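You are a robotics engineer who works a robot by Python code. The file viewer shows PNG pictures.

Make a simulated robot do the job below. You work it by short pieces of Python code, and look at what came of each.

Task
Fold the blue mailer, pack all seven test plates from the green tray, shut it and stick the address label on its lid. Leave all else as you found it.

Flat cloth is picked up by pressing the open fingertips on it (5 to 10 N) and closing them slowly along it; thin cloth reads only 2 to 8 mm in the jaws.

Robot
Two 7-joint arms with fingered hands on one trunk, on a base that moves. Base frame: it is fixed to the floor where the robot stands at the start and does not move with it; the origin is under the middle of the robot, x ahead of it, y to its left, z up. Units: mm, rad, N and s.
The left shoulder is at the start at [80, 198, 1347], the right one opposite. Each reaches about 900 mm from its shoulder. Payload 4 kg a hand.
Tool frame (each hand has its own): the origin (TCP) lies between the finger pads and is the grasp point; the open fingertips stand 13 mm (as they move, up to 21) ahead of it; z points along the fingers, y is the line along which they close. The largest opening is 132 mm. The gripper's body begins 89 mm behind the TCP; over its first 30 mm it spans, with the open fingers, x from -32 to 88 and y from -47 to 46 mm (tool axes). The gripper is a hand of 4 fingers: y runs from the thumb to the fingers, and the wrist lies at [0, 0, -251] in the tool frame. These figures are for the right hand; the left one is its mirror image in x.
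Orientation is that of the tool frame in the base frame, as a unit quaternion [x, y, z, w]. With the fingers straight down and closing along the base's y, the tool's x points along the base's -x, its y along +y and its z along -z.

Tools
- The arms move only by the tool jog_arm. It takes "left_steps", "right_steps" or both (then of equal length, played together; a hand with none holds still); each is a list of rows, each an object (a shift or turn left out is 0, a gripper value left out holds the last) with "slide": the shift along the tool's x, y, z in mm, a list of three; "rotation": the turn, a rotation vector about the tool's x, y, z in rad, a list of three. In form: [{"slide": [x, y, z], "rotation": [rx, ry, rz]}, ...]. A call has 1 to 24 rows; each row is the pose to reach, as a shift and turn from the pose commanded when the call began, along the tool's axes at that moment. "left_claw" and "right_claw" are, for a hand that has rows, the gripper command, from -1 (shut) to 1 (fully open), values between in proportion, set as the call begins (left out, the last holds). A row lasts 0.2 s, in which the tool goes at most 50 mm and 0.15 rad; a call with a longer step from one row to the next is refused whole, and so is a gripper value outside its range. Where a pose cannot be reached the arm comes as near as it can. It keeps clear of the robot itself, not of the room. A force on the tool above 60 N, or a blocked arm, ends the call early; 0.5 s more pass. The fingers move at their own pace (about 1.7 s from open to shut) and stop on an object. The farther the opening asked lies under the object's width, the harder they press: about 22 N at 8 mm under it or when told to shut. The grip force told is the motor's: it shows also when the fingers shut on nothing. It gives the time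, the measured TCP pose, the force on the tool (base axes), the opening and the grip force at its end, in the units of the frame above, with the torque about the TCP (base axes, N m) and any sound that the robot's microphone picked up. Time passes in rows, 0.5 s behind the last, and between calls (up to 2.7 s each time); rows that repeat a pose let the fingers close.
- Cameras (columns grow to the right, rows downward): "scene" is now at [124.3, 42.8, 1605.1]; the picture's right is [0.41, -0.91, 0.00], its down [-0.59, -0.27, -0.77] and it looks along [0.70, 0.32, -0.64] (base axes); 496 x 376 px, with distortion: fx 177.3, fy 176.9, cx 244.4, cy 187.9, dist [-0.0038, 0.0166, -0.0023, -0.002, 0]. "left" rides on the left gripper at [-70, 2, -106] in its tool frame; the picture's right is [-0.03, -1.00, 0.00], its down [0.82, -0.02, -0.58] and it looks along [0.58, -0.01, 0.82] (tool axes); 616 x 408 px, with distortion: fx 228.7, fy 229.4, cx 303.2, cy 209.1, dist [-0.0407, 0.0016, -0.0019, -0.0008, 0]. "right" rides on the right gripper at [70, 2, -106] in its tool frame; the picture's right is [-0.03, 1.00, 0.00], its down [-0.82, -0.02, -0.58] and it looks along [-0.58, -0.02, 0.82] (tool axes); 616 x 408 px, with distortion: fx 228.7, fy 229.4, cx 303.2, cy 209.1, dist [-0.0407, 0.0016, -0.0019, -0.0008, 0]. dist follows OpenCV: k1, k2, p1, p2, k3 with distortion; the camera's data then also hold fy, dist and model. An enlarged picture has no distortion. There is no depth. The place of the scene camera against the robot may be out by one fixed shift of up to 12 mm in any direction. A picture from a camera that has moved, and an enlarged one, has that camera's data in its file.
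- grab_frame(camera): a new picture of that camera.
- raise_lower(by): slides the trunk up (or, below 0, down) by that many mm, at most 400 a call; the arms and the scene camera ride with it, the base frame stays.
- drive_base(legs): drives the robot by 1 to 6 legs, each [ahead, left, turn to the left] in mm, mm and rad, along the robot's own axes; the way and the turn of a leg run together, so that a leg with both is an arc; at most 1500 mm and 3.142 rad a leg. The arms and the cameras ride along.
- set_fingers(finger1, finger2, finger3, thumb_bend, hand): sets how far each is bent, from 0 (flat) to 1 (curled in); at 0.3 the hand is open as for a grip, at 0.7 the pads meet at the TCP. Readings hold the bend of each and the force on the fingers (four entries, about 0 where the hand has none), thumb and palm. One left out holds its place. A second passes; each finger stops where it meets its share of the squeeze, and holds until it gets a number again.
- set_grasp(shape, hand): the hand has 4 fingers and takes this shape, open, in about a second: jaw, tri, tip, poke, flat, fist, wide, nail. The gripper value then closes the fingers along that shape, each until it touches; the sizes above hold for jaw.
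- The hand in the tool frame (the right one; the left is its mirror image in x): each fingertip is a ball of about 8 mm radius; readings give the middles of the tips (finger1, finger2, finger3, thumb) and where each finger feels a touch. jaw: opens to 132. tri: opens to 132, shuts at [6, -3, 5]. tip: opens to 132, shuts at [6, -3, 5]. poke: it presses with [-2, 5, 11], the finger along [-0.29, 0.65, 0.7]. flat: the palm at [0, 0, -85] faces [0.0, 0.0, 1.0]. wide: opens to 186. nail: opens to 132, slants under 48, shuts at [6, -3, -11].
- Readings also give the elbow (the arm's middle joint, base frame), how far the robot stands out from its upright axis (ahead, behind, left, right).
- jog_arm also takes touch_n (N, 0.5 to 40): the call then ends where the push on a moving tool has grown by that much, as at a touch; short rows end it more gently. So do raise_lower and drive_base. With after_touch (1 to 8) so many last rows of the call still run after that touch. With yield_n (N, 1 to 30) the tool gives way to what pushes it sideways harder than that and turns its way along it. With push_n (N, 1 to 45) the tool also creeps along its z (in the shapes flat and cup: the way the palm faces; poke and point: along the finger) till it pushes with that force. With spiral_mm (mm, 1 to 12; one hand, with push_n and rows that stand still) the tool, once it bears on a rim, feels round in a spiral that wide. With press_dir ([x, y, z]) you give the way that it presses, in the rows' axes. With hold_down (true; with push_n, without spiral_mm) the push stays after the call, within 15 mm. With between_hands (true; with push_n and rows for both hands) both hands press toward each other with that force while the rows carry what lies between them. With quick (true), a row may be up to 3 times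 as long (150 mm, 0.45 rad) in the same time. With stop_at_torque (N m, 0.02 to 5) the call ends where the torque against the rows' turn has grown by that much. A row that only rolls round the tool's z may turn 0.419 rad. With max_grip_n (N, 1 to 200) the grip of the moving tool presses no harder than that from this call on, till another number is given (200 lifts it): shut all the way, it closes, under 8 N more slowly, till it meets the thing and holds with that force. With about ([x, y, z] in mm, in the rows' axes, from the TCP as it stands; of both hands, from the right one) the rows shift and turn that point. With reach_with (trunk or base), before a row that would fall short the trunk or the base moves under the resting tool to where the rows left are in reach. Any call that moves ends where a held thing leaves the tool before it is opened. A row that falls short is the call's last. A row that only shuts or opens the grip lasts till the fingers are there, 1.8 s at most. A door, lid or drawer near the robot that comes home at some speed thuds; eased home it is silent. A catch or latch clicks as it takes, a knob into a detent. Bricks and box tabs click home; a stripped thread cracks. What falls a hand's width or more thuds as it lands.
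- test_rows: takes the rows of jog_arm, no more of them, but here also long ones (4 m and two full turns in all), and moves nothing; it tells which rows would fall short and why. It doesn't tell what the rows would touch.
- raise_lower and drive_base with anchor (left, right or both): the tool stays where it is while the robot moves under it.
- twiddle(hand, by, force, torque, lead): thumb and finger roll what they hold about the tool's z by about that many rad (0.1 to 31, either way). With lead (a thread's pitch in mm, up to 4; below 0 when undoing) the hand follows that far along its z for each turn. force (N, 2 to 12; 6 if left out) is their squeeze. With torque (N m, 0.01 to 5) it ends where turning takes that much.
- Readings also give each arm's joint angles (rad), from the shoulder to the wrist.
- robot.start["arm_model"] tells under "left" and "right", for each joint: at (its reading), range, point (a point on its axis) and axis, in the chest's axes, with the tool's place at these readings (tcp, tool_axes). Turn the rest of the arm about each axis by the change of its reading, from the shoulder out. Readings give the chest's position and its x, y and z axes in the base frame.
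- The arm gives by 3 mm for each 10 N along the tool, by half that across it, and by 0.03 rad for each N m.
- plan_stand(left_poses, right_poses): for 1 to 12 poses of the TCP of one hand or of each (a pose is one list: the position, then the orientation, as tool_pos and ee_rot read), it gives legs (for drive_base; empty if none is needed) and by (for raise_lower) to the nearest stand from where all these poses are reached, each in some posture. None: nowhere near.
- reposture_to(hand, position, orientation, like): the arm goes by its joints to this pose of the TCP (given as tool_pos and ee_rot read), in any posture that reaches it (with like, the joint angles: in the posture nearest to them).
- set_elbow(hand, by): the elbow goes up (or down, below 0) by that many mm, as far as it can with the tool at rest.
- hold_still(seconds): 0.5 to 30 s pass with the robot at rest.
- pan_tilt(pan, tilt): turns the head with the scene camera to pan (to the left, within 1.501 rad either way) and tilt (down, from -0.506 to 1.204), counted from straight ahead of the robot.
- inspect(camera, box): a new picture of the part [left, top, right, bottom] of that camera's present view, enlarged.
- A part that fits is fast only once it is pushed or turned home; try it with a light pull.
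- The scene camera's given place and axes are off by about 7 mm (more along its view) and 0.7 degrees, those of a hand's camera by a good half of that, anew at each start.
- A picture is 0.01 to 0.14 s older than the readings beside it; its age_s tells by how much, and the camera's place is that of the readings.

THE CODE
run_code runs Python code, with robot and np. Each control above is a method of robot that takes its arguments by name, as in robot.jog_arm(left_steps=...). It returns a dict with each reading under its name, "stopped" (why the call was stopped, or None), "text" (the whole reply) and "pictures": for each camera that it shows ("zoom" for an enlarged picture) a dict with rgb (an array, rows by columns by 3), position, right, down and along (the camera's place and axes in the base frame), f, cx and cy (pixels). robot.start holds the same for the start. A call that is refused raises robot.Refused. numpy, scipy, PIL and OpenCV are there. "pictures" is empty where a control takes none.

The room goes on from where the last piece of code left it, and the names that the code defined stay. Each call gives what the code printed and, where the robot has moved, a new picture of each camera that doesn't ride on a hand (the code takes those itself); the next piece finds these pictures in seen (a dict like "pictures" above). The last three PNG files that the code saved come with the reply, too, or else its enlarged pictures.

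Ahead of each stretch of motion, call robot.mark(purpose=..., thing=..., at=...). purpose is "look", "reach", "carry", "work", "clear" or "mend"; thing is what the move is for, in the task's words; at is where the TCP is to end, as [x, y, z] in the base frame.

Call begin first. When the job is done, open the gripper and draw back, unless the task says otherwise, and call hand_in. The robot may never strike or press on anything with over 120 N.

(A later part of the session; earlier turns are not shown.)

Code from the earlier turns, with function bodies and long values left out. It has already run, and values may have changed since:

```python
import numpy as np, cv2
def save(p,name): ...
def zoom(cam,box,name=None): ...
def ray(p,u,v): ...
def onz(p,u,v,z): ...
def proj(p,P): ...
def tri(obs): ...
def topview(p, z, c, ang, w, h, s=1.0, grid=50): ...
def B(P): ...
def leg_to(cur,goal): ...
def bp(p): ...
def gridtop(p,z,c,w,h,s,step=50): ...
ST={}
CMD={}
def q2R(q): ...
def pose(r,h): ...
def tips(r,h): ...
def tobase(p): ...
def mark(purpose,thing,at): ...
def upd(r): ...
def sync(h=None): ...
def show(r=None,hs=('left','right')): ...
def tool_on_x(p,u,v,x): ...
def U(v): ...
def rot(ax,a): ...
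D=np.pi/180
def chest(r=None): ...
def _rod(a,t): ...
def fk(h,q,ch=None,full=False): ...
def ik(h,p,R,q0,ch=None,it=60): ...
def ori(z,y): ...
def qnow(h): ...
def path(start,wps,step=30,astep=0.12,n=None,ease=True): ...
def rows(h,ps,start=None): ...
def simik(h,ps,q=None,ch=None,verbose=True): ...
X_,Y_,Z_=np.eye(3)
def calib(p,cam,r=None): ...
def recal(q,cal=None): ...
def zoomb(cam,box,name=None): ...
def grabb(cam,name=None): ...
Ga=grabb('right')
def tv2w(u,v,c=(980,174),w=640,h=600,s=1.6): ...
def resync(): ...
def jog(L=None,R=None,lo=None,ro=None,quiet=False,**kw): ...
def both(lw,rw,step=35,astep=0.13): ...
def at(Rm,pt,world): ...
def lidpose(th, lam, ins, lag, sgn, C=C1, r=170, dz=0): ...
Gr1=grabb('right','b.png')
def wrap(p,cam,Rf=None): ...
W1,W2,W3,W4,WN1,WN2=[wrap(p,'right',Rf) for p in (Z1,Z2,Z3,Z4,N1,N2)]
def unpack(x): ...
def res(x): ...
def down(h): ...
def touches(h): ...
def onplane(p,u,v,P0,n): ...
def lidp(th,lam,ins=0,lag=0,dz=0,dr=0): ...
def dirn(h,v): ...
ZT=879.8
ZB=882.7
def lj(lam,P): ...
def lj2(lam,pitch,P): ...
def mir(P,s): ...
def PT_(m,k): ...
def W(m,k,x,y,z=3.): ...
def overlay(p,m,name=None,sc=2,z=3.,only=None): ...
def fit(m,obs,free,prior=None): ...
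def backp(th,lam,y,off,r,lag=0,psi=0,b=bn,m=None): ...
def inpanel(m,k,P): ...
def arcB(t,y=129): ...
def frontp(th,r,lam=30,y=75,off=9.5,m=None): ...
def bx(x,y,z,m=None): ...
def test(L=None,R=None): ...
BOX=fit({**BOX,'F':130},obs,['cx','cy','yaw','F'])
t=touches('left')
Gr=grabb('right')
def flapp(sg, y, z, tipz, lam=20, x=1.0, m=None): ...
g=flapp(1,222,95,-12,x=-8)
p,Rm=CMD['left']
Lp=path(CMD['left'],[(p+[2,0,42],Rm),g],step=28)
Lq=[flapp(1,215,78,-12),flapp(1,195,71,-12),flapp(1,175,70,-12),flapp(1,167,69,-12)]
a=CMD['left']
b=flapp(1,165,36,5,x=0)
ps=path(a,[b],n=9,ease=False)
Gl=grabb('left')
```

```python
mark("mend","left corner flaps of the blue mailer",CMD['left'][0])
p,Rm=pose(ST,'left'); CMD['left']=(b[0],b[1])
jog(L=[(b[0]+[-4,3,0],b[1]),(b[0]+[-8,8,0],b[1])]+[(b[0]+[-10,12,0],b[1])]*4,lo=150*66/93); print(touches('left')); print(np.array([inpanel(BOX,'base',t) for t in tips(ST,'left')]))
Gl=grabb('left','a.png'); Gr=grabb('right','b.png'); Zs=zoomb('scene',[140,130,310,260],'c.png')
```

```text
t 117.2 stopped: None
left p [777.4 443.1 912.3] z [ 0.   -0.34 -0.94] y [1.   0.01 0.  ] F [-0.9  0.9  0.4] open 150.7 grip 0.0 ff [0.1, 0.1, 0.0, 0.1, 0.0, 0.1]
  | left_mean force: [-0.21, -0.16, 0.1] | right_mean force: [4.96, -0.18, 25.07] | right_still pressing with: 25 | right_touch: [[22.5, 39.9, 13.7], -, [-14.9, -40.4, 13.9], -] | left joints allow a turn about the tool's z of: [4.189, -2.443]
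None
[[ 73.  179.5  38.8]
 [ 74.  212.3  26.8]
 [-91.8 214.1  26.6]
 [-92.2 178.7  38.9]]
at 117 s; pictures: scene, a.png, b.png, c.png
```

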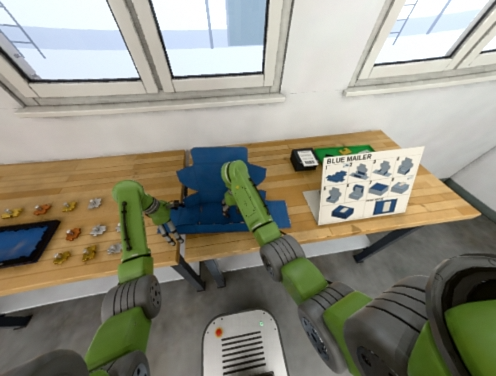

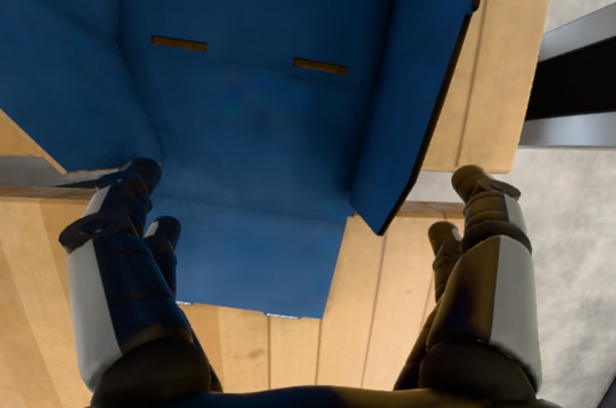

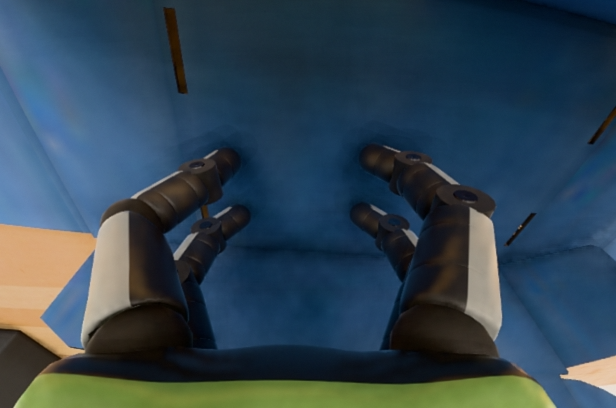

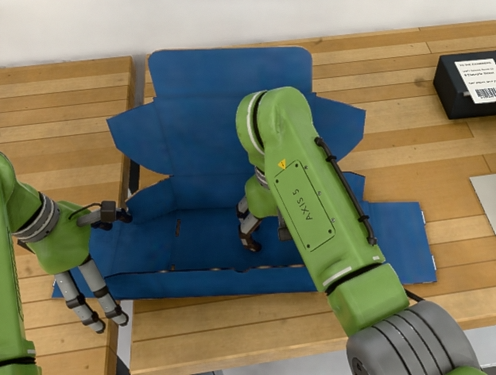

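```python
obs=[(Gl,'base',(57.4,114.2),(152,40)),(Gl,'base',(25.7,114.2),(207,47)),(Gl,'base',(-25.7,114.2),(294,62)),(Gl,'base',(-57.4,114.2),(348,70)),(Gl,'iL',(-73.6,286.5),(322,319)),(Gl,'ffL',(-141.5,191.5),(378,233)),(Gl,'ffL',(-154.3,167),(410,176)),(Gl,'F',(-159.8,117.5),(472,12)),(Gl,'bfL',(141.5,191.5),(67,171)),(Gl,'bfL',(154.3,167),(45,150)),
(Gr,'base',(-57.4,-114.2),(170,8)),(Gr,'base',(-25.7,-114.2),(183,93)),(Gr,'base',(25.7,114.2),(533,214)),(Gr,'base',(57.4,114.2),(508,244)),(Gr,'base',(-25.7,114.2),(590,143)),(Gr,'bfR',(141.5,-191.5),(41,318)),(Gr,'B',(160.5,112),(561,377)),
(Zs,'wR',(282,-180.3),(366,110)),(Zs,'wL',(282,180.3),(106,119)),(Zs,'iR',(73.6,-286.5),(419,202)),(Zs,'iR',(-73.6,-286.5),(436,282))]
BOX=fit({**BOX,'bfL':20,'yaw':-5},obs,['cx','cy','yaw','F','B','lid','ffL','bfL'])
overlay(Gl,BOX,'a.png',sc=2); print(inpanel(BOX,'base',CMD['right'][0]))
```

```text
{'cx': 800.5, 'cy': 247.3, 'yaw': -6.7, 'F': 89.1, 'B': 85.8, 'lid': -3.2, 'ffL': 3.2, 'bfL': 22.3} res [4, 1, 2, 2, 1, 0, -1, 2, 1, -5, 0, -1, 0, 5, 0, 2, 2, 3, -44, -43, -2, 3, -1, 0, -1, -1, -3, 1, -2, 0, 0, -4, 1, -7, 0, 0, 2, 1, -1, 0, 1, -1]
[ 16.7 -52.6  10. ]
at 117 s; pictures: a.png
```

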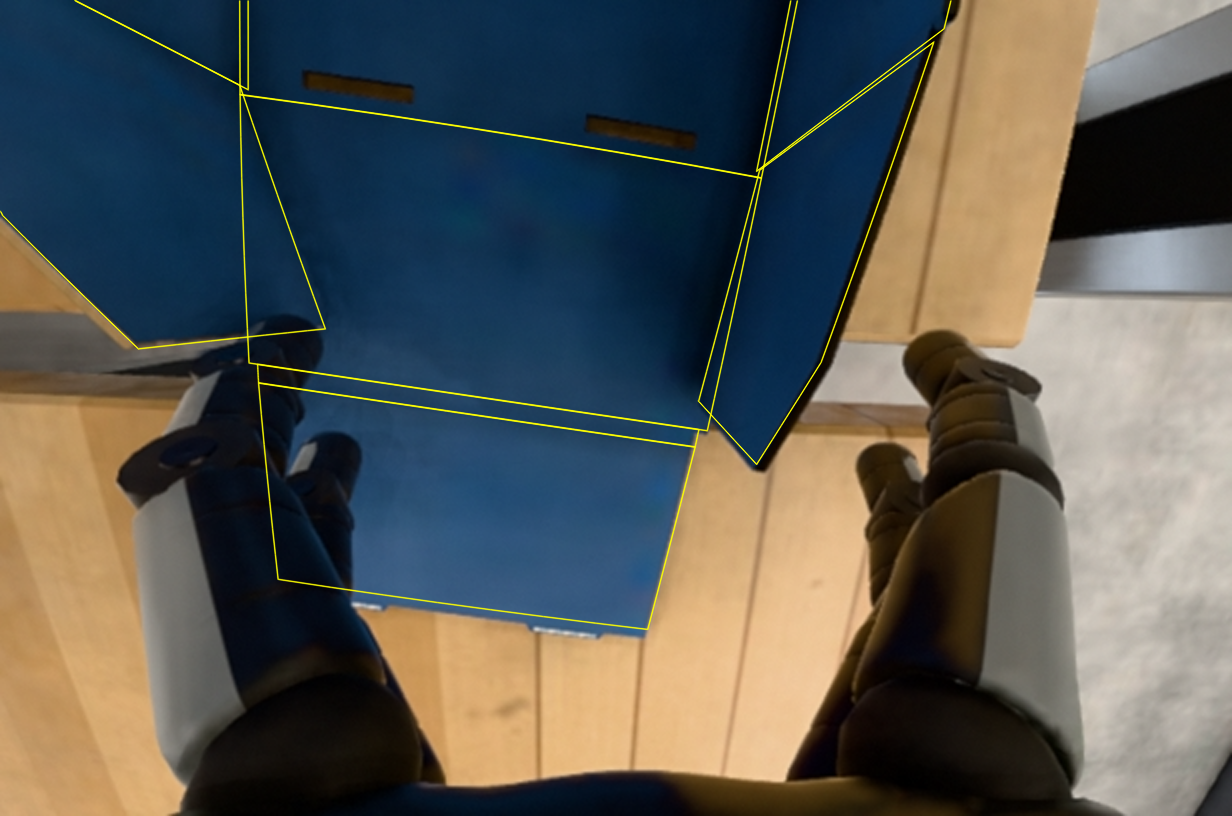

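```python
Z_1=zoomb('left',[310,150,430,250],'a.png')
Z_2=zoomb('scene',[155,205,215,245],'b.png')
Z_3=zoomb('left',[100,110,220,210],'c.png')
obs=[(Gl,'base',(57.4,114.2),(152,40)),(Gl,'base',(25.7,114.2),(207,47)),(Gl,'base',(-25.7,114.2),(294,62)),(Gl,'base',(-57.4,114.2),(348,70)),(Gl,'iL',(-73.6,286.5),(322,319)),(Gl,'oL',(-79.5,201.5),(353,216))]
m=fit(BOX,obs,['cx','cy','yaw','oL','iL'])
```

```text
{'cx': 800.9, 'cy': 246.7, 'yaw': -6.9, 'oL': 3.1, 'iL': -2.2} res [2, -1, 0, 0, -1, -1, -2, 1, 0, 0, 0, 0]
at 117 s; pictures: a.png, b.png, c.png
```

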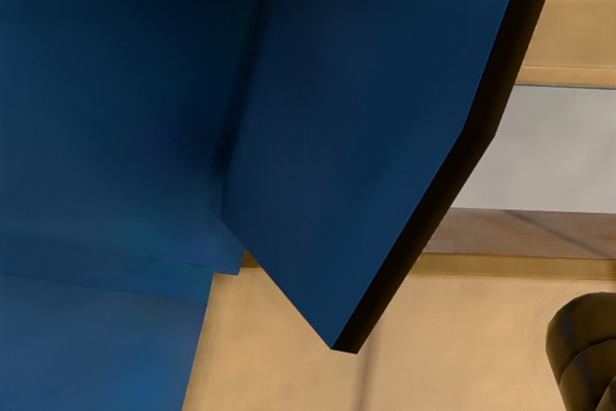

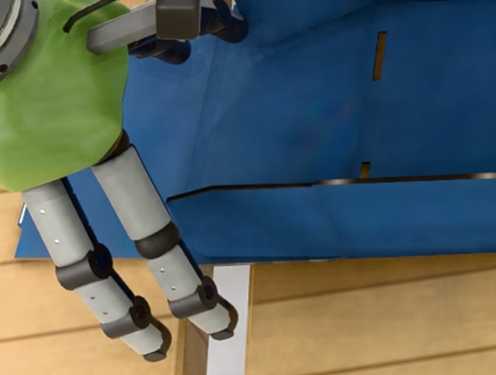

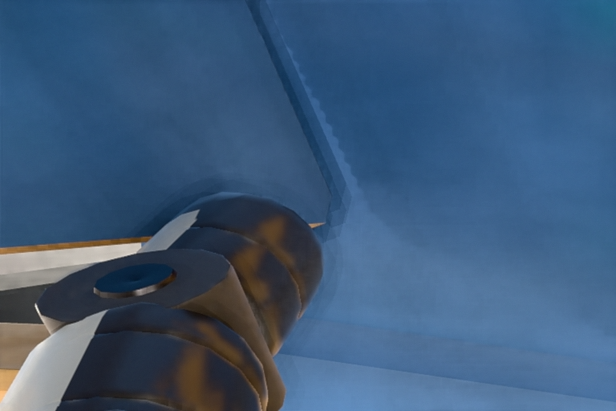

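```python
a=flapp(1,180,18.5,1,lam=6,x=-6)
mark("work","left corner flaps of the blue mailer",flapp(1,78,36,5)[0])
jog(L=path(CMD['left'],[a],n=4),quiet=True); print(touches('left')); print(np.array([inpanel(BOX,'base',t) for t in tips(ST,'left')]))
ps=[flapp(1,y,z,tz,lam=6,x=x) for y,z,tz,x in [(180,18.5,4,-5),(179,18.5,5.5,-3),(176,18.5,5.5,-1),(172,18.5,5.5,0),(168,19,5.5,1),(166,19,5.5,1),(165,19,5.5,1)]]
jog(L=ps,lo=46*66/93,max_grip_n=9); print(touches('left')); print(np.array([inpanel(BOX,'base',t) for t in tips(ST,'left')]))
Gl=grabb('left'); overlay(Gl,{**BOX,'ffL':54,'bfL':54},'a.png',sc=2);
```

```text
[([903.9, 410.9, 894.3], [-23.1, 89.3, 5.6]), None, None, ([763.6, 433.6, 946.4], [-22.1, -52.7, -46.8])]
[[ 75.8 180.4  19.7]
 [ 76.6 215.2  15.9]
 [-89.2 215.9  16.3]
 [-89.4 178.5  19.8]]
t 120.4 stopped: None
left p [822.8 429.6 902.2] z [-0.01 -0.11 -0.99] y [ 0.99 -0.12  0.  ] F [-2.2  2.9  2.2] open 77.3 grip 4.9 ff [0.1, 0.0, 0.0, 0.0, 4.1, 0.0]
  | left_touch: [-, -, -, [-21.1, -58.7, -48.7]] | right_still pressing with: 25 | right_touch: [[21.0, 38.3, 13.4], -, [-16.3, -40.0, 13.8], [23.3, -40.4, 13.7]] | left joints allow a turn about the tool's z of: [3.84, -2.443]
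[None, None, None, ([762.5, 421.2, 952.9], [-21.1, -58.7, -48.7])]
[[ 31.7 165.3  19.4]
 [ 34.2 200.8  15.3]
 [-31.6 201.   15.4]
 [-83.2 165.8  25.5]]
at 120 s; pictures: scene, a.png
```

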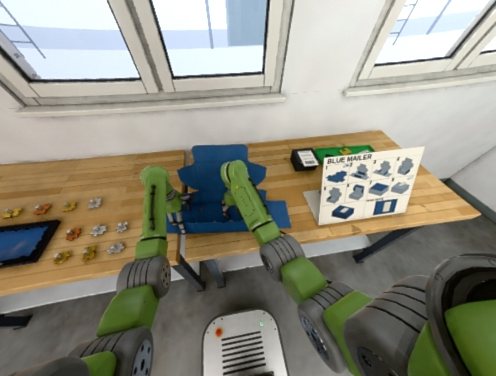

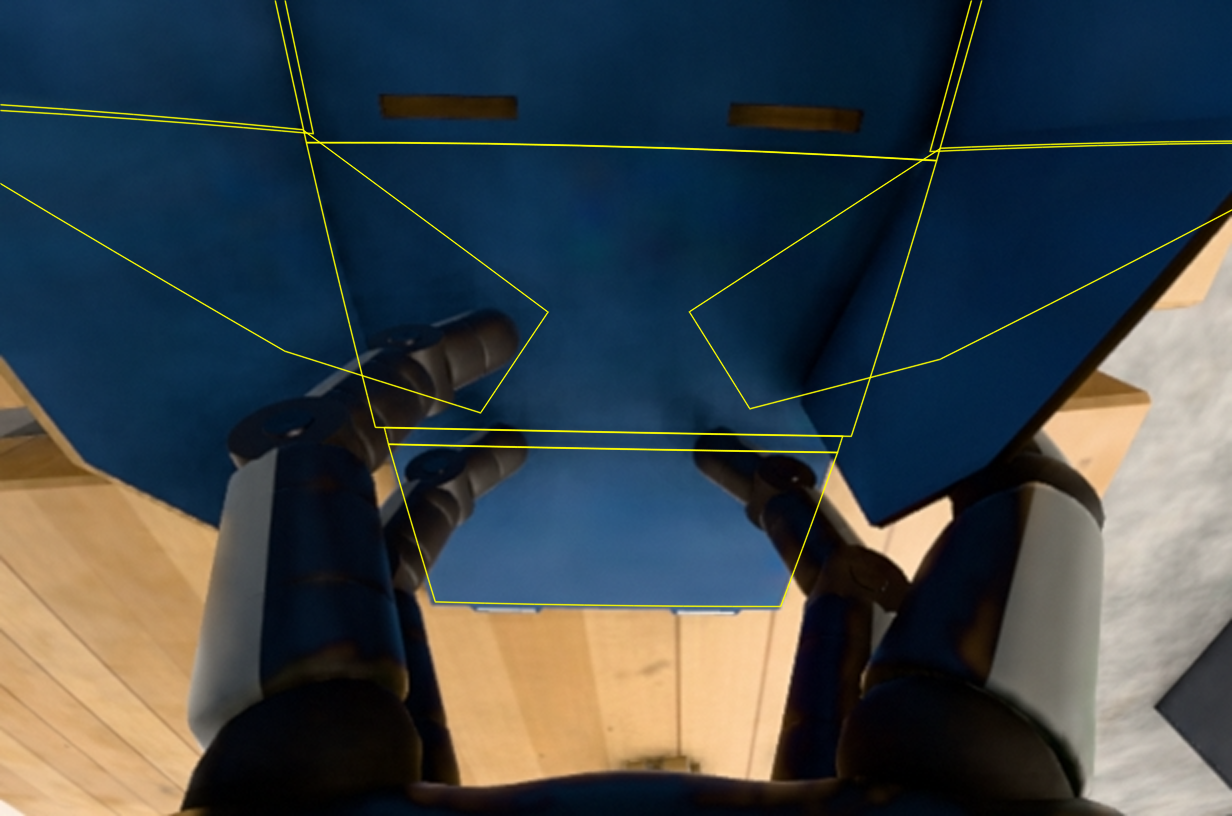

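```python
def fl(y,z,x,lam=6,sg=1): return flapp(sg,y,z,5.5,lam=lam,x=x)
mark("mend","left front corner flap of the blue mailer",fl(176,19,-52)[0])
ps=[fl(168,19,-12),fl(172,19,-30),fl(175,19,-45),fl(177,19,-52),fl(177,19,-52)]
jog(L=ps,lo=60*66/93); print(touches('left')); print(np.array([inpanel(BOX,'base',t) for t in tips(ST,'left')]))
Gl=grabb('left'); overlay(Gl,{**BOX,'bfL':5},'a.png',sc=2);
```

```text
t 121.6 stopped: None
left p [773.1 449.4 901.9] z [-0.01 -0.1  -0.99] y [ 0.99 -0.11  0.  ] F [ 0.5 -0.8 -1.2] open 58.9 grip 0.0 ff [0.0, 0.0, 0.0, 0.0, 0.0, 0.0]
  | right_still pressing with: 25 | right_touch: [[22.1, 38.0, 14.7], -, [-15.0, -40.4, 14.0], [22.2, -41.6, 13.1]] | left joints allow a turn about the tool's z of: [4.014, -2.443]
None
[[-12.6 179.2  19.2]
 [-15.  214.9  14.7]
 [-88.  215.5  15.4]
 [-88.9 179.   18.7]]
at 122 s; pictures: scene, a.png
```

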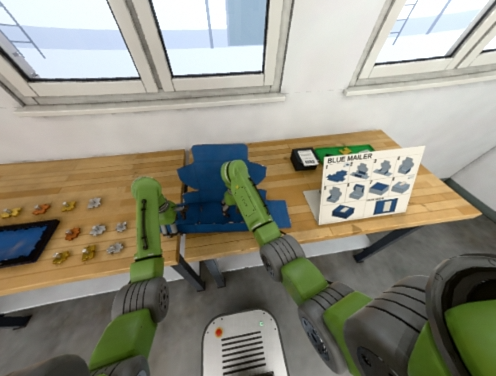

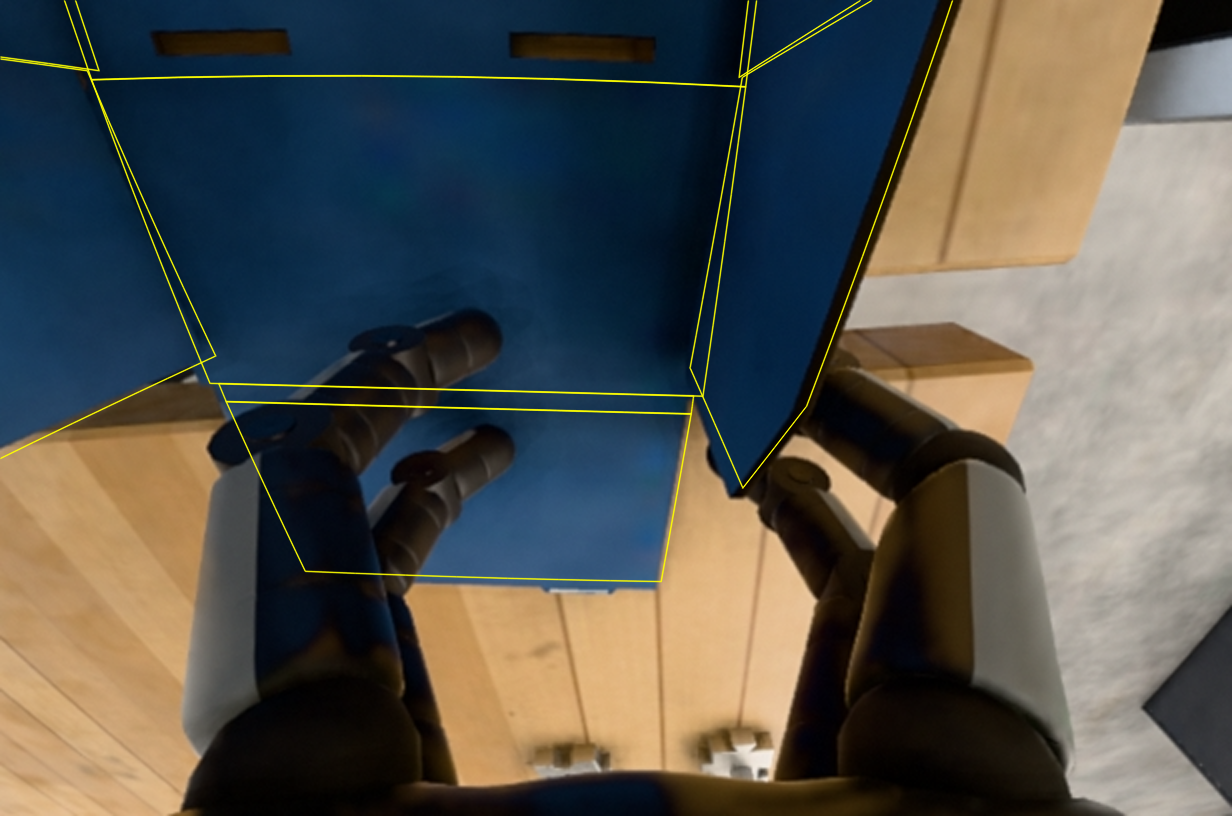

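```python
mark("work","left front corner flap of the blue mailer",fl(108,35,0)[0])
ps=[fl(177,19,-46),fl(177,19,-38),fl(176,19,-30),fl(173,19,-21),fl(169,19,-12),fl(163,20,-5)]
jog(L=ps); print(touches('left'))
Gl=grabb('left'); overlay(Gl,{**BOX,'bfL':5,'ffL':50},'a.png',sc=2);
```

```text
t 123.3 stopped: None
left p [816.1 428.8 904.9] z [-0.01 -0.1  -0.99] y [ 0.99 -0.12  0.  ] F [-0.   0.9 -0.9] open 59.8 grip 0.1 ff [0.0, 0.0, 0.0, 0.0, 1.2, 0.0]
  | left_touch: [-, -, -, [-23.6, -33.0, 5.4]] | right_still pressing with: 25 | right_touch: [[22.4, 39.5, 14.0], -, [-14.7, -38.4, 14.2], -] | left joints allow a turn about the tool's z of: [4.014, -2.443]
[None, None, None, ([780.5, 408.8, 901.9], [-23.6, -33.0, 5.4])]
at 123 s; pictures: scene, a.png
```

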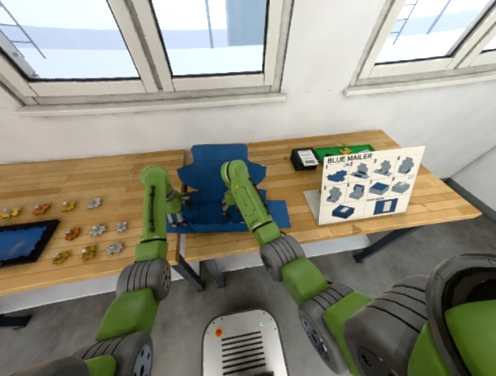

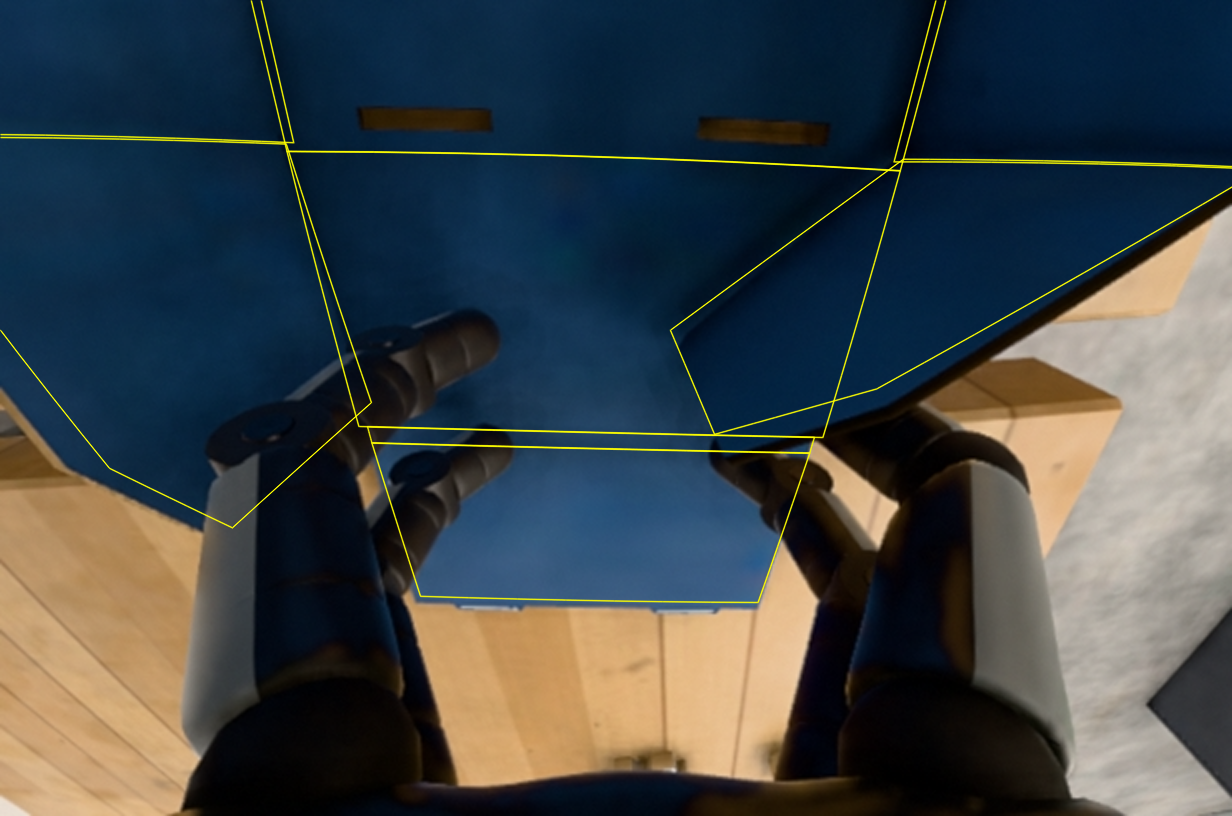

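```python
ps=[fl(154,24,-1,8),fl(142,30,0,11),fl(128,37,-1,15),fl(115,42,-2,18),fl(106,45,-3,20)]
back=[fl(118,43,-2,18),fl(145,36,0,14),fl(175,28,4,10),fl(200,23,14,7),fl(210,21,36,6),fl(208,20,55,6),fl(194,19,59,6),fl(178,19,59,6)]
if test(ps+back):
    jog(L=ps,quiet=True); print(touches('left'),ST['left_finger forces'])
    mark("reach","left back corner flap of the blue mailer",back[-1][0])
    jog(L=back); print(touches('left')); print(np.array([inpanel(BOX,'base',t) for t in tips(ST,'left')]))
    Gl=grabb('left'); overlay(Gl,{**BOX,'bfL':0,'ffL':75},'a.png',sc=2);
```

```text
every row is in reach
[None, None, None, ([766.5, 350.5, 916.9], [-22.5, -40.8, 14.7])] [0.0, 0.1, 0.0, 0.1, 1.4, 0.1]
t 126.8 stopped: None
left p [883.4 435.3 902. ] z [-0.01 -0.1  -0.99] y [ 0.99 -0.12 -0.  ] F [-0.6 -0.4  0.3] open 59.8 grip 0.1 ff [0.0, 0.0, 0.0, 0.1, 0.1, 0.0]
  | right_still pressing with: 25 | right_touch: [[21.4, 38.4, 14.5], -, [-15.5, -39.2, 14.3], -] | left joints allow a turn about the tool's z of: [3.665, -2.443]
None
[[ 98.5 178.1  19. ]
 [ 98.5 214.5  15.3]
 [ 22.4 214.1  15.8]
 [ 21.8 177.3  18.9]]
at 127 s; pictures: scene, a.png
```

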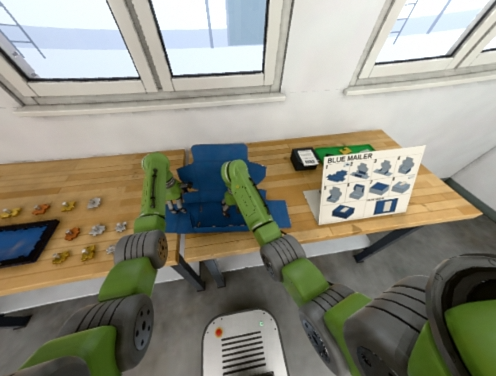

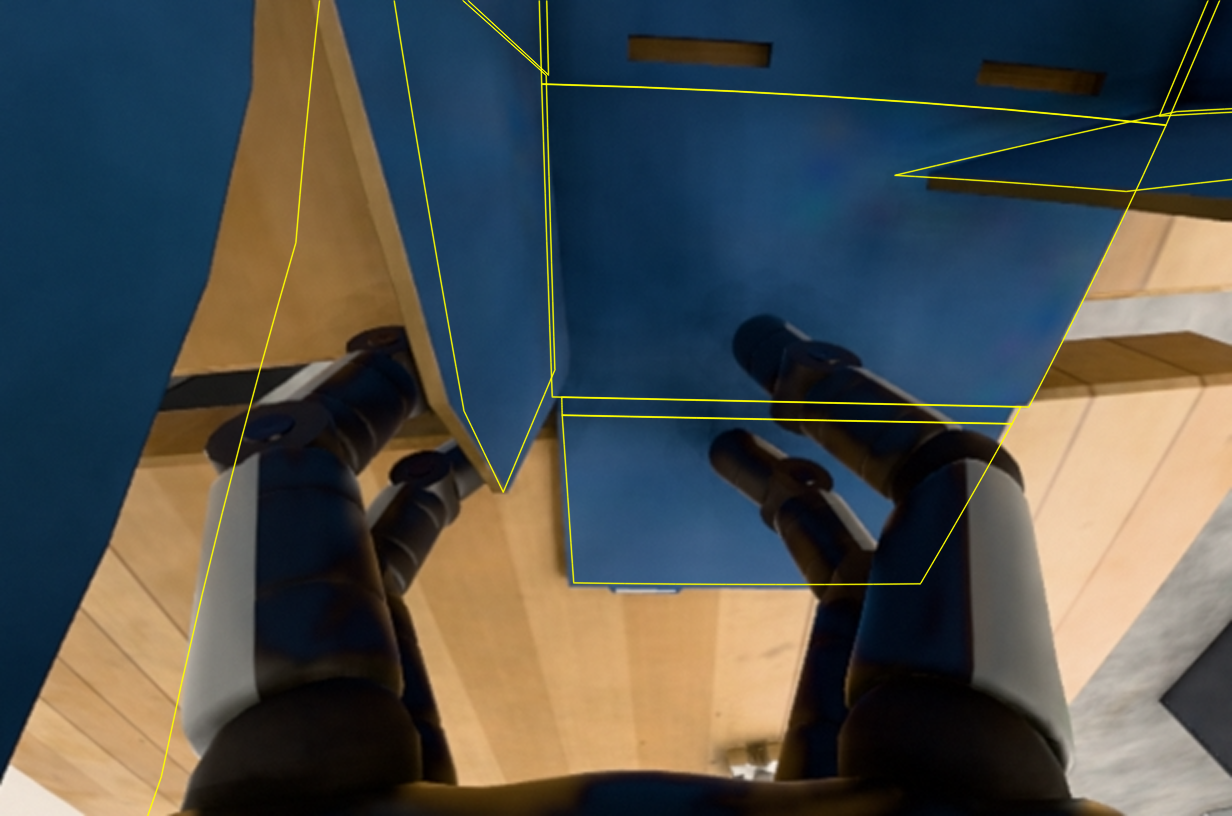

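```python
ps=[fl(178,19,50),fl(177,19,40),fl(175,19,29),fl(171,19,18),fl(165,20,8),fl(155,24,3,8),fl(142,30,1,11),fl(128,37,1,15),fl(114,42,1,18),fl(101,45,1,20),fl(93,45,1,20),fl(90,45,1,20)]
if test(ps):
    mark("work","left corner flaps of the blue mailer",ps[-1][0])
    jog(L=ps); print(touches('left')); print(np.array([inpanel(BOX,'base',t) for t in tips(ST,'left')]))
    Gl=grabb('left'); Gr=grabb('right'); m={**BOX,'bfL':135,'ffL':135}; overlay(Gl,m,'a.png',sc=2); overlay(Gr,m,'b.png',sc=2)
```

```text
every row is in reach
t 129.6 stopped: None
left p [814.9 355.3 923.4] z [-0.04 -0.34 -0.94] y [ 0.99 -0.12 -0.  ] F [0.5 2.1 0. ] open 59.5 grip 0.1 ff [1.2, 0.0, 0.1, 0.0, 1.2, 0.0]
  | left_touch: [[-23.5, 56.0, -8.8], -, -, [-23.2, -42.7, 11.1]] | right_still pressing with: 25 | right_touch: [[22.2, 38.7, 15.1], -, [-14.9, -39.1, 13.6], -] | left joints allow a turn about the tool's z of: [4.014, -2.443]
[([868.3, 329.6, 939.5], [-23.5, 56.0, -8.8]), None, None, ([769.5, 335.1, 920.9], [-23.2, -42.7, 11.1])]
[[ 39.8  90.2  45. ]
 [ 39.9 124.7  32.6]
 [-36.2 124.7  33.1]
 [-34.6  89.3  45.7]]
at 130 s; pictures: scene, a.png, b.png
```

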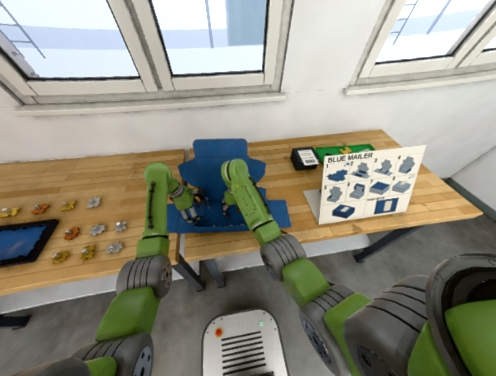

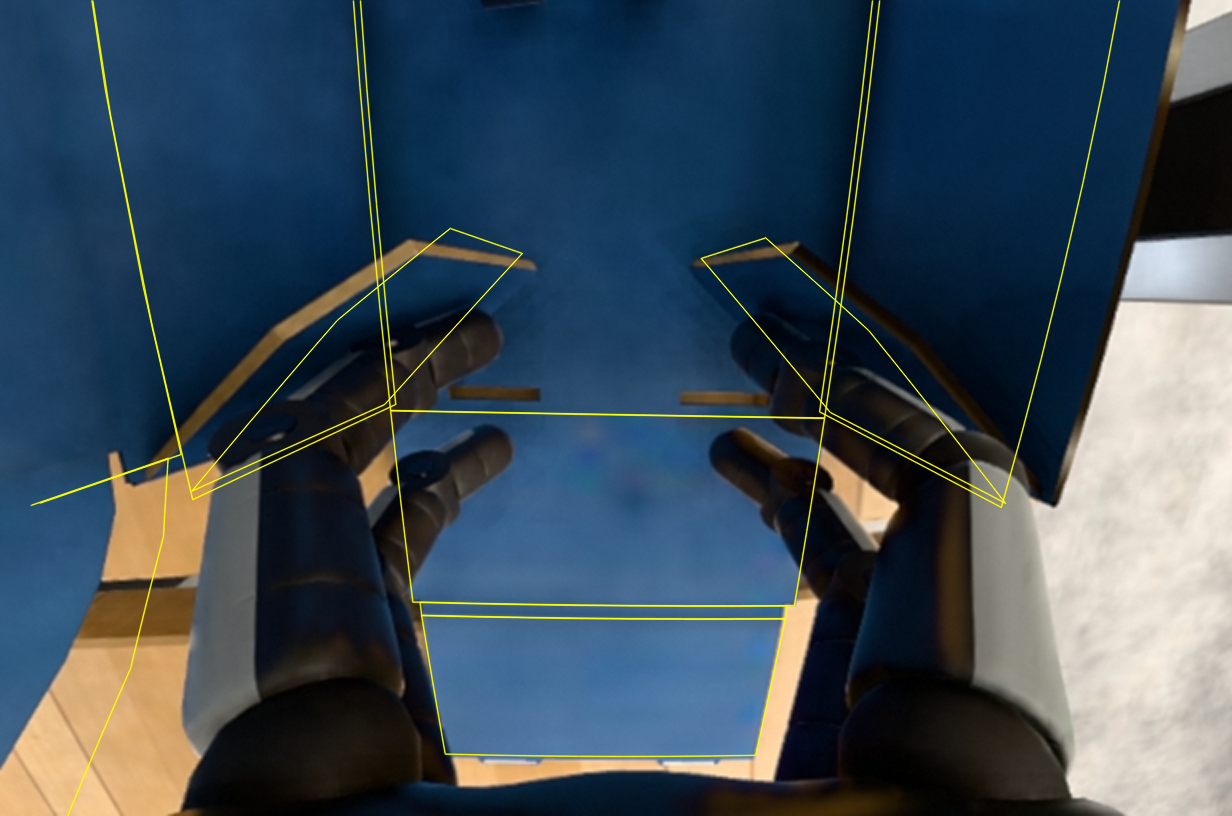

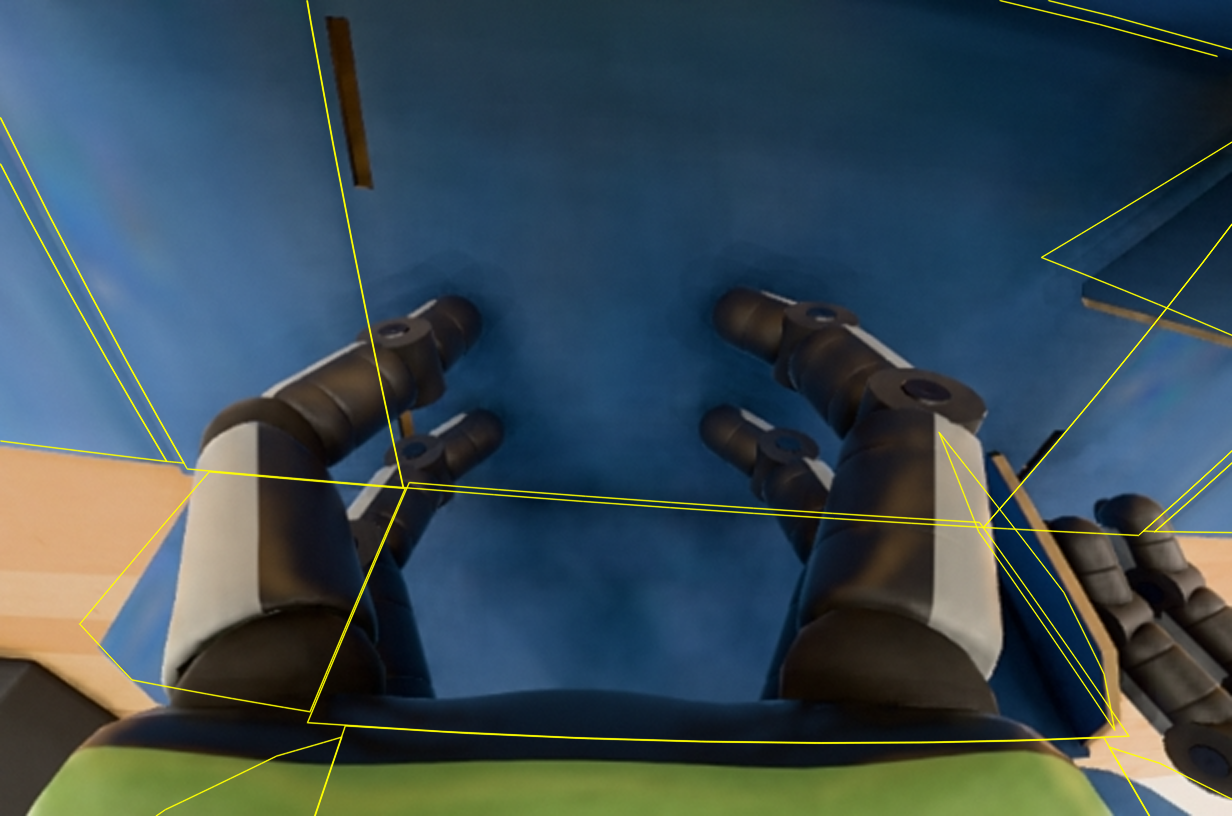

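```python
obs=[(Gl,'base',(25.7,114.2),(270,197)),(Gl,'base',(-25.7,114.2),(340,199)),(Gl,'iL',(-73.6,286.5),(378,378)),(Gl,'iL',(73.6,286.5),(222,377)),
(Gl,'ffL',(-141.5,191.5,1.5),(397,123)),(Gl,'ffL',(-82.5,191.5,1.5),(347,132)),(Gl,'ffL',(-154.3,167,1.5),(460,174)),(Gl,'F',(-159.8,117.5,1.5),(527,251)),
(Gl,'bfL',(141.5,191.5,1.5),(205,123)),(Gl,'bfL',(82.5,191.5,1.5),(267,133)),(Gl,'bfL',(154.3,167,1.5),(137,167)),(Gl,'B',(160.5,118,1.5),(65,241))]
m=fit({**BOX,'bfL':130,'ffL':130},obs,['cx','cy','yaw','F','B','ffL','bfL'])
```

```text
{'cx': 798.9, 'cy': 246.0, 'yaw': -7.1, 'F': 81.7, 'B': 76.0, 'ffL': 131.3, 'bfL': 129.5} res [0, -1, 1, -1, -1, -2, -1, -2, 3, 3, 1, 1, -2, -2, -1, -1, -1, 1, -1, 0, 1, 1, 1, 0]
at 130 s; pictures: none, as the robot has not moved
```

```python
BOX.update(cx=m['cx'],cy=m['cy'],yaw=m['yaw'])
def tool_pt(p,u,v,x):
    pt_,Rt=p['tool']; o,d=ray(p,u,v); o=Rt.T@(o-pt_); d=Rt.T@d; return (o+d*(x-o[0])/d[0]).round(1)
print('op60 hub',tool_pt(Gl,194,171,-28),'knuckle',tool_pt(Gl,134,214,-30),tool_pt(Gl,210,234,8))
W2_=recal(W2); W2_['tool']=Ga['tool']; print('op132 hub',tool_pt(W2_,502,248,28),'knuckle',tool_pt(W2_,562,372,30))
g=recal(Gr1); print('op98',tool_pt(g,447,160,28),tool_pt(g,488,201,30))
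print('op60 R',tool_pt(Gr,411,157,28),tool_pt(Gr,463,195,30), 'rim',tool_pt(Gr,494,207,30),tool_pt(Gr,434,191,30),'hubrim',tool_pt(Gr,429,160,28),tool_pt(Gr,393,157,28))
ps=[fl(86,45,1,20),fl(84.5,45,1,20),fl(84.5,45,1,20)]+[fl(y,z,0,20) for y,z in ((95,46),(115,48),(140,52),(165,58),(180,62))]
jog(L=ps)
Gl=grabb('left'); overlay(Gl,{**BOX,'bfL':90,'ffL':90},'a.png',sc=2);
```

```text
op60 hub [-28.   45.4 -17. ] knuckle [-30.   49.9 -49.6] [  8.  47. -15.]
op132 hub [ 28.   65.5 -24.3] knuckle [ 30.   52.5 -55.8]
op98 [ 28.   62.9 -22.8] [ 30.   57.2 -55.9]
op60 R [ 28.   49.7 -17.6] [ 30.   52.2 -51.9] rim [ 30.   57.5 -58.5] [ 30.   44.3 -49.2] hubrim [ 28.   56.1 -21. ] [ 28.   42.  -17.3]
t 131.7 stopped: None
left p [824.6 445.5 942.5] z [-0.05 -0.34 -0.94] y [ 0.99 -0.13 -0.  ] F [-1.   0.2  0.4] open 59.5 grip 0.1 ff [0.0, 0.0, 0.0, 0.1, 0.0, 0.1]
  | right_still pressing with: 25 | right_touch: [[22.2, 39.0, 14.1], -, [-14.1, -38.6, 13.9], [23.2, -42.2, 14.0]] | left joints allow a turn about the tool's z of: [4.189, -2.443]
at 132 s; pictures: scene, a.png
```

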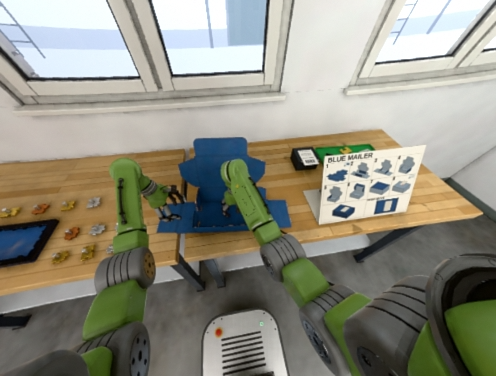

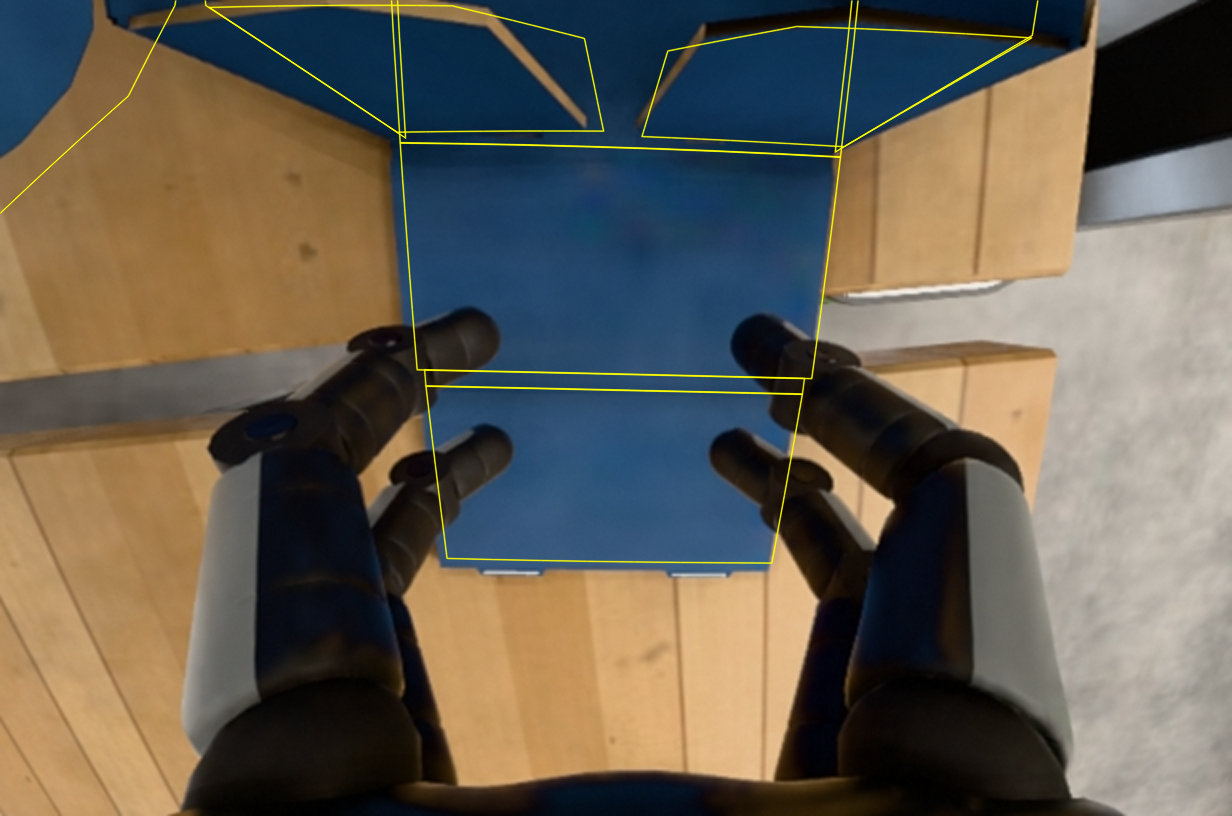

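```python
Gr=grabb('right'); Zs=zoomb('scene',[140,125,310,255],'c.png'); save(Gr,'b.png')
obs=[(Gl,'iL',(-73.6,286.5),(386,286)),(Gl,'iL',(73.6,286.5),(220,283)),(Gl,'base',(79.5,120),(198,70)),(Gl,'base',(-79.5,120),(418,77)),
(Gl,'ffL',(-141.5,191.5,1.5),(353,13)),(Gl,'ffL',(-82.5,191.5,1.5),(319,61)),(Gl,'F',(-159.8,117.5,1.5),(543,19)),
(Gl,'bfL',(141.5,191.5,1.5),(245,8)),(Gl,'bfL',(82.5,191.5,1.5),(293,62)),(Gl,'B',(160.5,118,1.5),(56,11))]
m=fit({**BOX,'bfL':90,'ffL':90},obs,['cx','cy','yaw','F','B','ffL','bfL','oL'])
```

```text
{'cx': 801.5, 'cy': 245.5, 'yaw': -6.8, 'F': 81.2, 'B': 73.4, 'ffL': 91.5, 'bfL': 88.9, 'oL': 2.3} res [1, -1, -1, 0, -1, 1, -1, 0, 1, 0, 2, 1, -6, 0, -1, 0, 0, -1, 5, -1]
at 132 s; pictures: c.png, b.png
```

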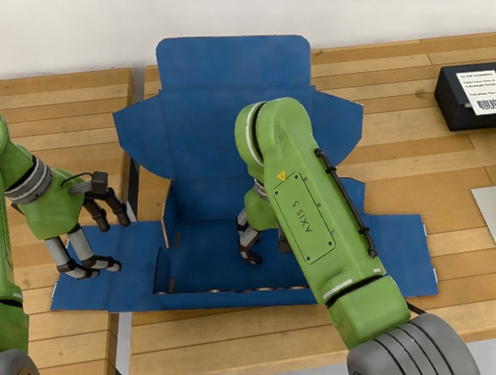

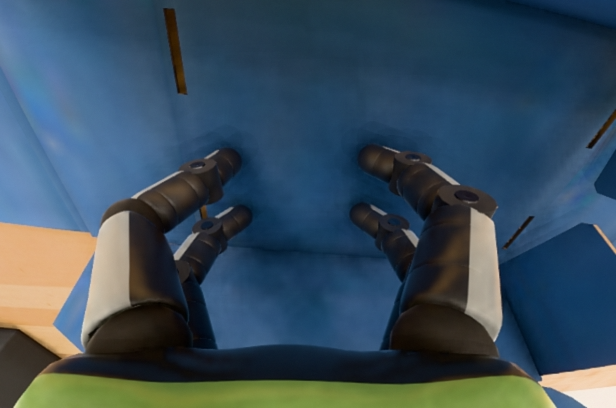

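```python
obs+=[(Zs,'wL',(282,180.3),(112,113)),(Zs,'wR',(282,-180.3),(363,106)),(Zs,'F',(-159.8,117.5,1.5),(153,293)),(Zs,'iL',(-73.6,286.5),(51,310)),(Zs,'iR',(73.6,-286.5),(421,214)),(Zs,'iR',(-73.6,-286.5),(438,294)),(Zs,'bfR',(141.5,-191.5),(366,183)),(Gr,'bfR',(141.5,-191.5),(52,322)),(Gr,'base',(-57.4,-114.2),(170,9)),(Gr,'base',(-25.7,-114.2),(182,94)),(Gr,'base',(25.7,114.2),(531,216))]
BOX=fit(m,obs,['cx','cy','yaw','F','B','ffL','bfL','oL','lid'])
def sideR(sg,lam,psi,m):
    Rb,_=PT_(m,'base'); l=lam*D; s=psi*D
    z=np.array([np.sin(l)*np.sin(s),-sg*np.sin(l)*np.cos(s),-np.cos(l)]); y=np.array([np.cos(l)*np.sin(s),-sg*np.cos(l)*np.cos(s),np.sin(l)])
    return Rb@ori(z,y)
def sideU(sg,x,y,z,lam,psi,op=75,m=None):
    # far upper fingertip at box (x, sg*y, z)
    m=m or BOX
    return at(sideR(sg,lam,psi,m),[sg*18,op/2+8,5.5],bx(x,sg*y,z,m))
PH1=[(-67,260,-13,60,45),(-66,258,2,60,45),(-61,254,20,60,45),(-56,246,45,60,45),(-50,232,72,60,45),(-42,214,96,58,40),(-30,190,117,56,30),(-16,160,132,52,20),(-4,128,138,48,10),(6,102,137,45,0)]
PH2=[(6,86,133,45,0),(6,69,116,44,0),(6,61.5,97,41,0)]
MT={**BOX,'cx':688.,'cy':247.,'yaw':0.}
Rv=ori(-Z_,Y_); p,Rm=pose(ST,'right')
rw=[(p+[0,0,5],Rm),(np.array([782,246,ZB+13+4]),Rv)]
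pull=(np.array([688-78+26-1.5,247,ZB+13+3]),Rv)
lw=[(CMD['left'][0]+[-20,25,25],CMD['left'][1]),sideU(1,-125,275,95,55,45,m=MT)]
Lp=path(CMD['left'],lw,step=30); Rp=path(CMD['right'],rw,n=5)+path(rw[-1],[pull],step=18)
print(len(Lp),len(Rp)); test(Lp,Rp)
S=path(lw[-1],[sideU(1,-100,262,-13,60,45,m=MT)]+[sideU(1,*w,m=MT) for w in PH1+PH2],step=20)
Q=simik('left',Lp+S); print(Q.min(0).round(2),Q.max(0).round(2)); test(Lp[-1:]+S)
```

```text
{'cx': 801.1, 'cy': 246.5, 'yaw': -6.9, 'F': 81.4, 'B': 73.3, 'ffL': 92.4, 'bfL': 89.5, 'oL': 1.9, 'lid': -0.7} res [0, -1, 0, 0, -1, 3, -1, 2, 1, 0, 2, 1, -6, 3, -1, 0, 0, 0, 6, 1, 2, 1, 1, -1, 2, 0, 0, -1, -1, 0, 1, 0, 0, 1, -1, 1, -4, 1, -3, -1, -2, 0]
12 15
every row is in reach
left 36 worst 0.0 mm 0.001 rad @0 q_end [ 0.2  -0.5   1.1   1.29  1.75 -2.51 -0.5 ]
[ 0.2  -1.1   0.74  0.76  1.37 -2.86 -1.12] [ 1.39  0.18  1.37  1.78  2.2  -2.24  0.86]
left hand would fall short: row 15 (row 15: the arm would meet the robot's body; short by 13.0 mm and 0.07 rad; another posture of the arm reaches the last pose; with reach_with the robot looks for a place from which the rows are in reach)
at 132 s; pictures: scene
```

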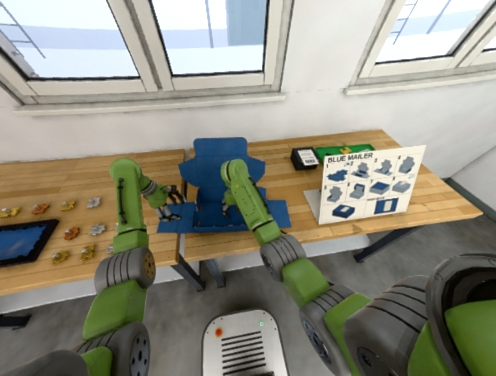

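```python
dv=np.array([-110,0,0.]); cp,cR=chest()
pre=(pull[0]-dv,Rv)
lw=[(CMD['left'][0]+[-15,25,25],CMD['left'][1]),sideU(1,-125,275,115,55,45,m={**MT,'cx':798.})]
Lp=path(CMD['left'],lw,step=30); Rp=path(CMD['right'],rw+[pre],step=14)
print(min((p+Rm@[18,-46,13])[2]-ZT for p,Rm in Lp))
ok=test(Lp,Rp)
M2={**MT,'cx':798.}
S=path(lw[-1],[sideU(1,-100,262,-13,60,45,m=M2)]+[sideU(1,*w,m=M2) for w in PH1+PH2],step=20)
ok2=test(Lp[-1:]+S)
if ok and ok2:
    mark("carry","blue mailer",pull[0])
    jog(Lp,Rp,lo=75*66/93,ro=132,max_grip_n=200)
    r=upd(robot.drive_base(legs=[[-110,0,0]])); sync(); show(); print(touches('right'))
    Gl=grabb('left','a.png'); Gr=grabb('right','b.png'); Zs=zoomb('scene',[140,125,310,255],'c.png')
```

```text
35.74576467492443
every row is in reach
every row is in reach
t 135.3 stopped: None
left p [638.3 530.8 959.1] z [ 0.58 -0.58 -0.57] y [ 0.41 -0.41  0.82] F [ 0.6 -0.4  0.1] open 75.0 grip 0.0 ff [0.0, 0.0, 0.0, 0.0, 0.0, 0.1]
right p [741.8 247.3 894.7] z [ 0.  0. -1.] y [0. 1. 0.] F [ 2.1 -1.3  8.1] open 131.7 grip 0.0 ff [2.8, 1.3, 3.2, 0.1, 2.0, 0.1]
  | right_touch: [[21.7, 73.8, 8.9], [-18.1, 74.4, 12.0], [-18.1, -74.3, 11.8], [18.8, -73.6, 11.7]] | left joints allow a turn about the tool's z of: [2.618, -2.967] | right joints allow a turn about the tool's z of: [2.094, -4.363]
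t 139.8 stopped: None
left p [528.1 530.9 959.8] z [ 0.58 -0.58 -0.58] y [ 0.41 -0.41  0.82] F [ 0.4  0.  -0.6] open 75.0 grip 0.1 ff [0.0, 0.1, 0.0, 0.0, 0.0, 0.1]
right p [630.9 247.7 894.7] z [ 0.  0. -1.] y [0. 1. 0.] F [3.  1.3 6.8] open 130.4 grip 0.1 ff [2.2, 2.0, 1.5, 0.0, 4.0, 0.0]
  | right_touch: [[22.4, 74.4, 7.9], [-17.2, 74.0, 12.5], [-18.0, -74.4, 12.5], [20.9, -73.4, 8.8]]
[([608.7, 322.2, 886.8], [22.4, 74.4, 7.9]), ([648.3, 321.7, 882.4], [-17.2, 74.0, 12.5]), ([648.7, 173.3, 882.2], [-18.0, -74.4, 12.5]), ([609.8, 174.4, 885.7], [20.9, -73.4, 8.8])]
at 140 s; pictures: scene, a.png, b.png, c.png
```

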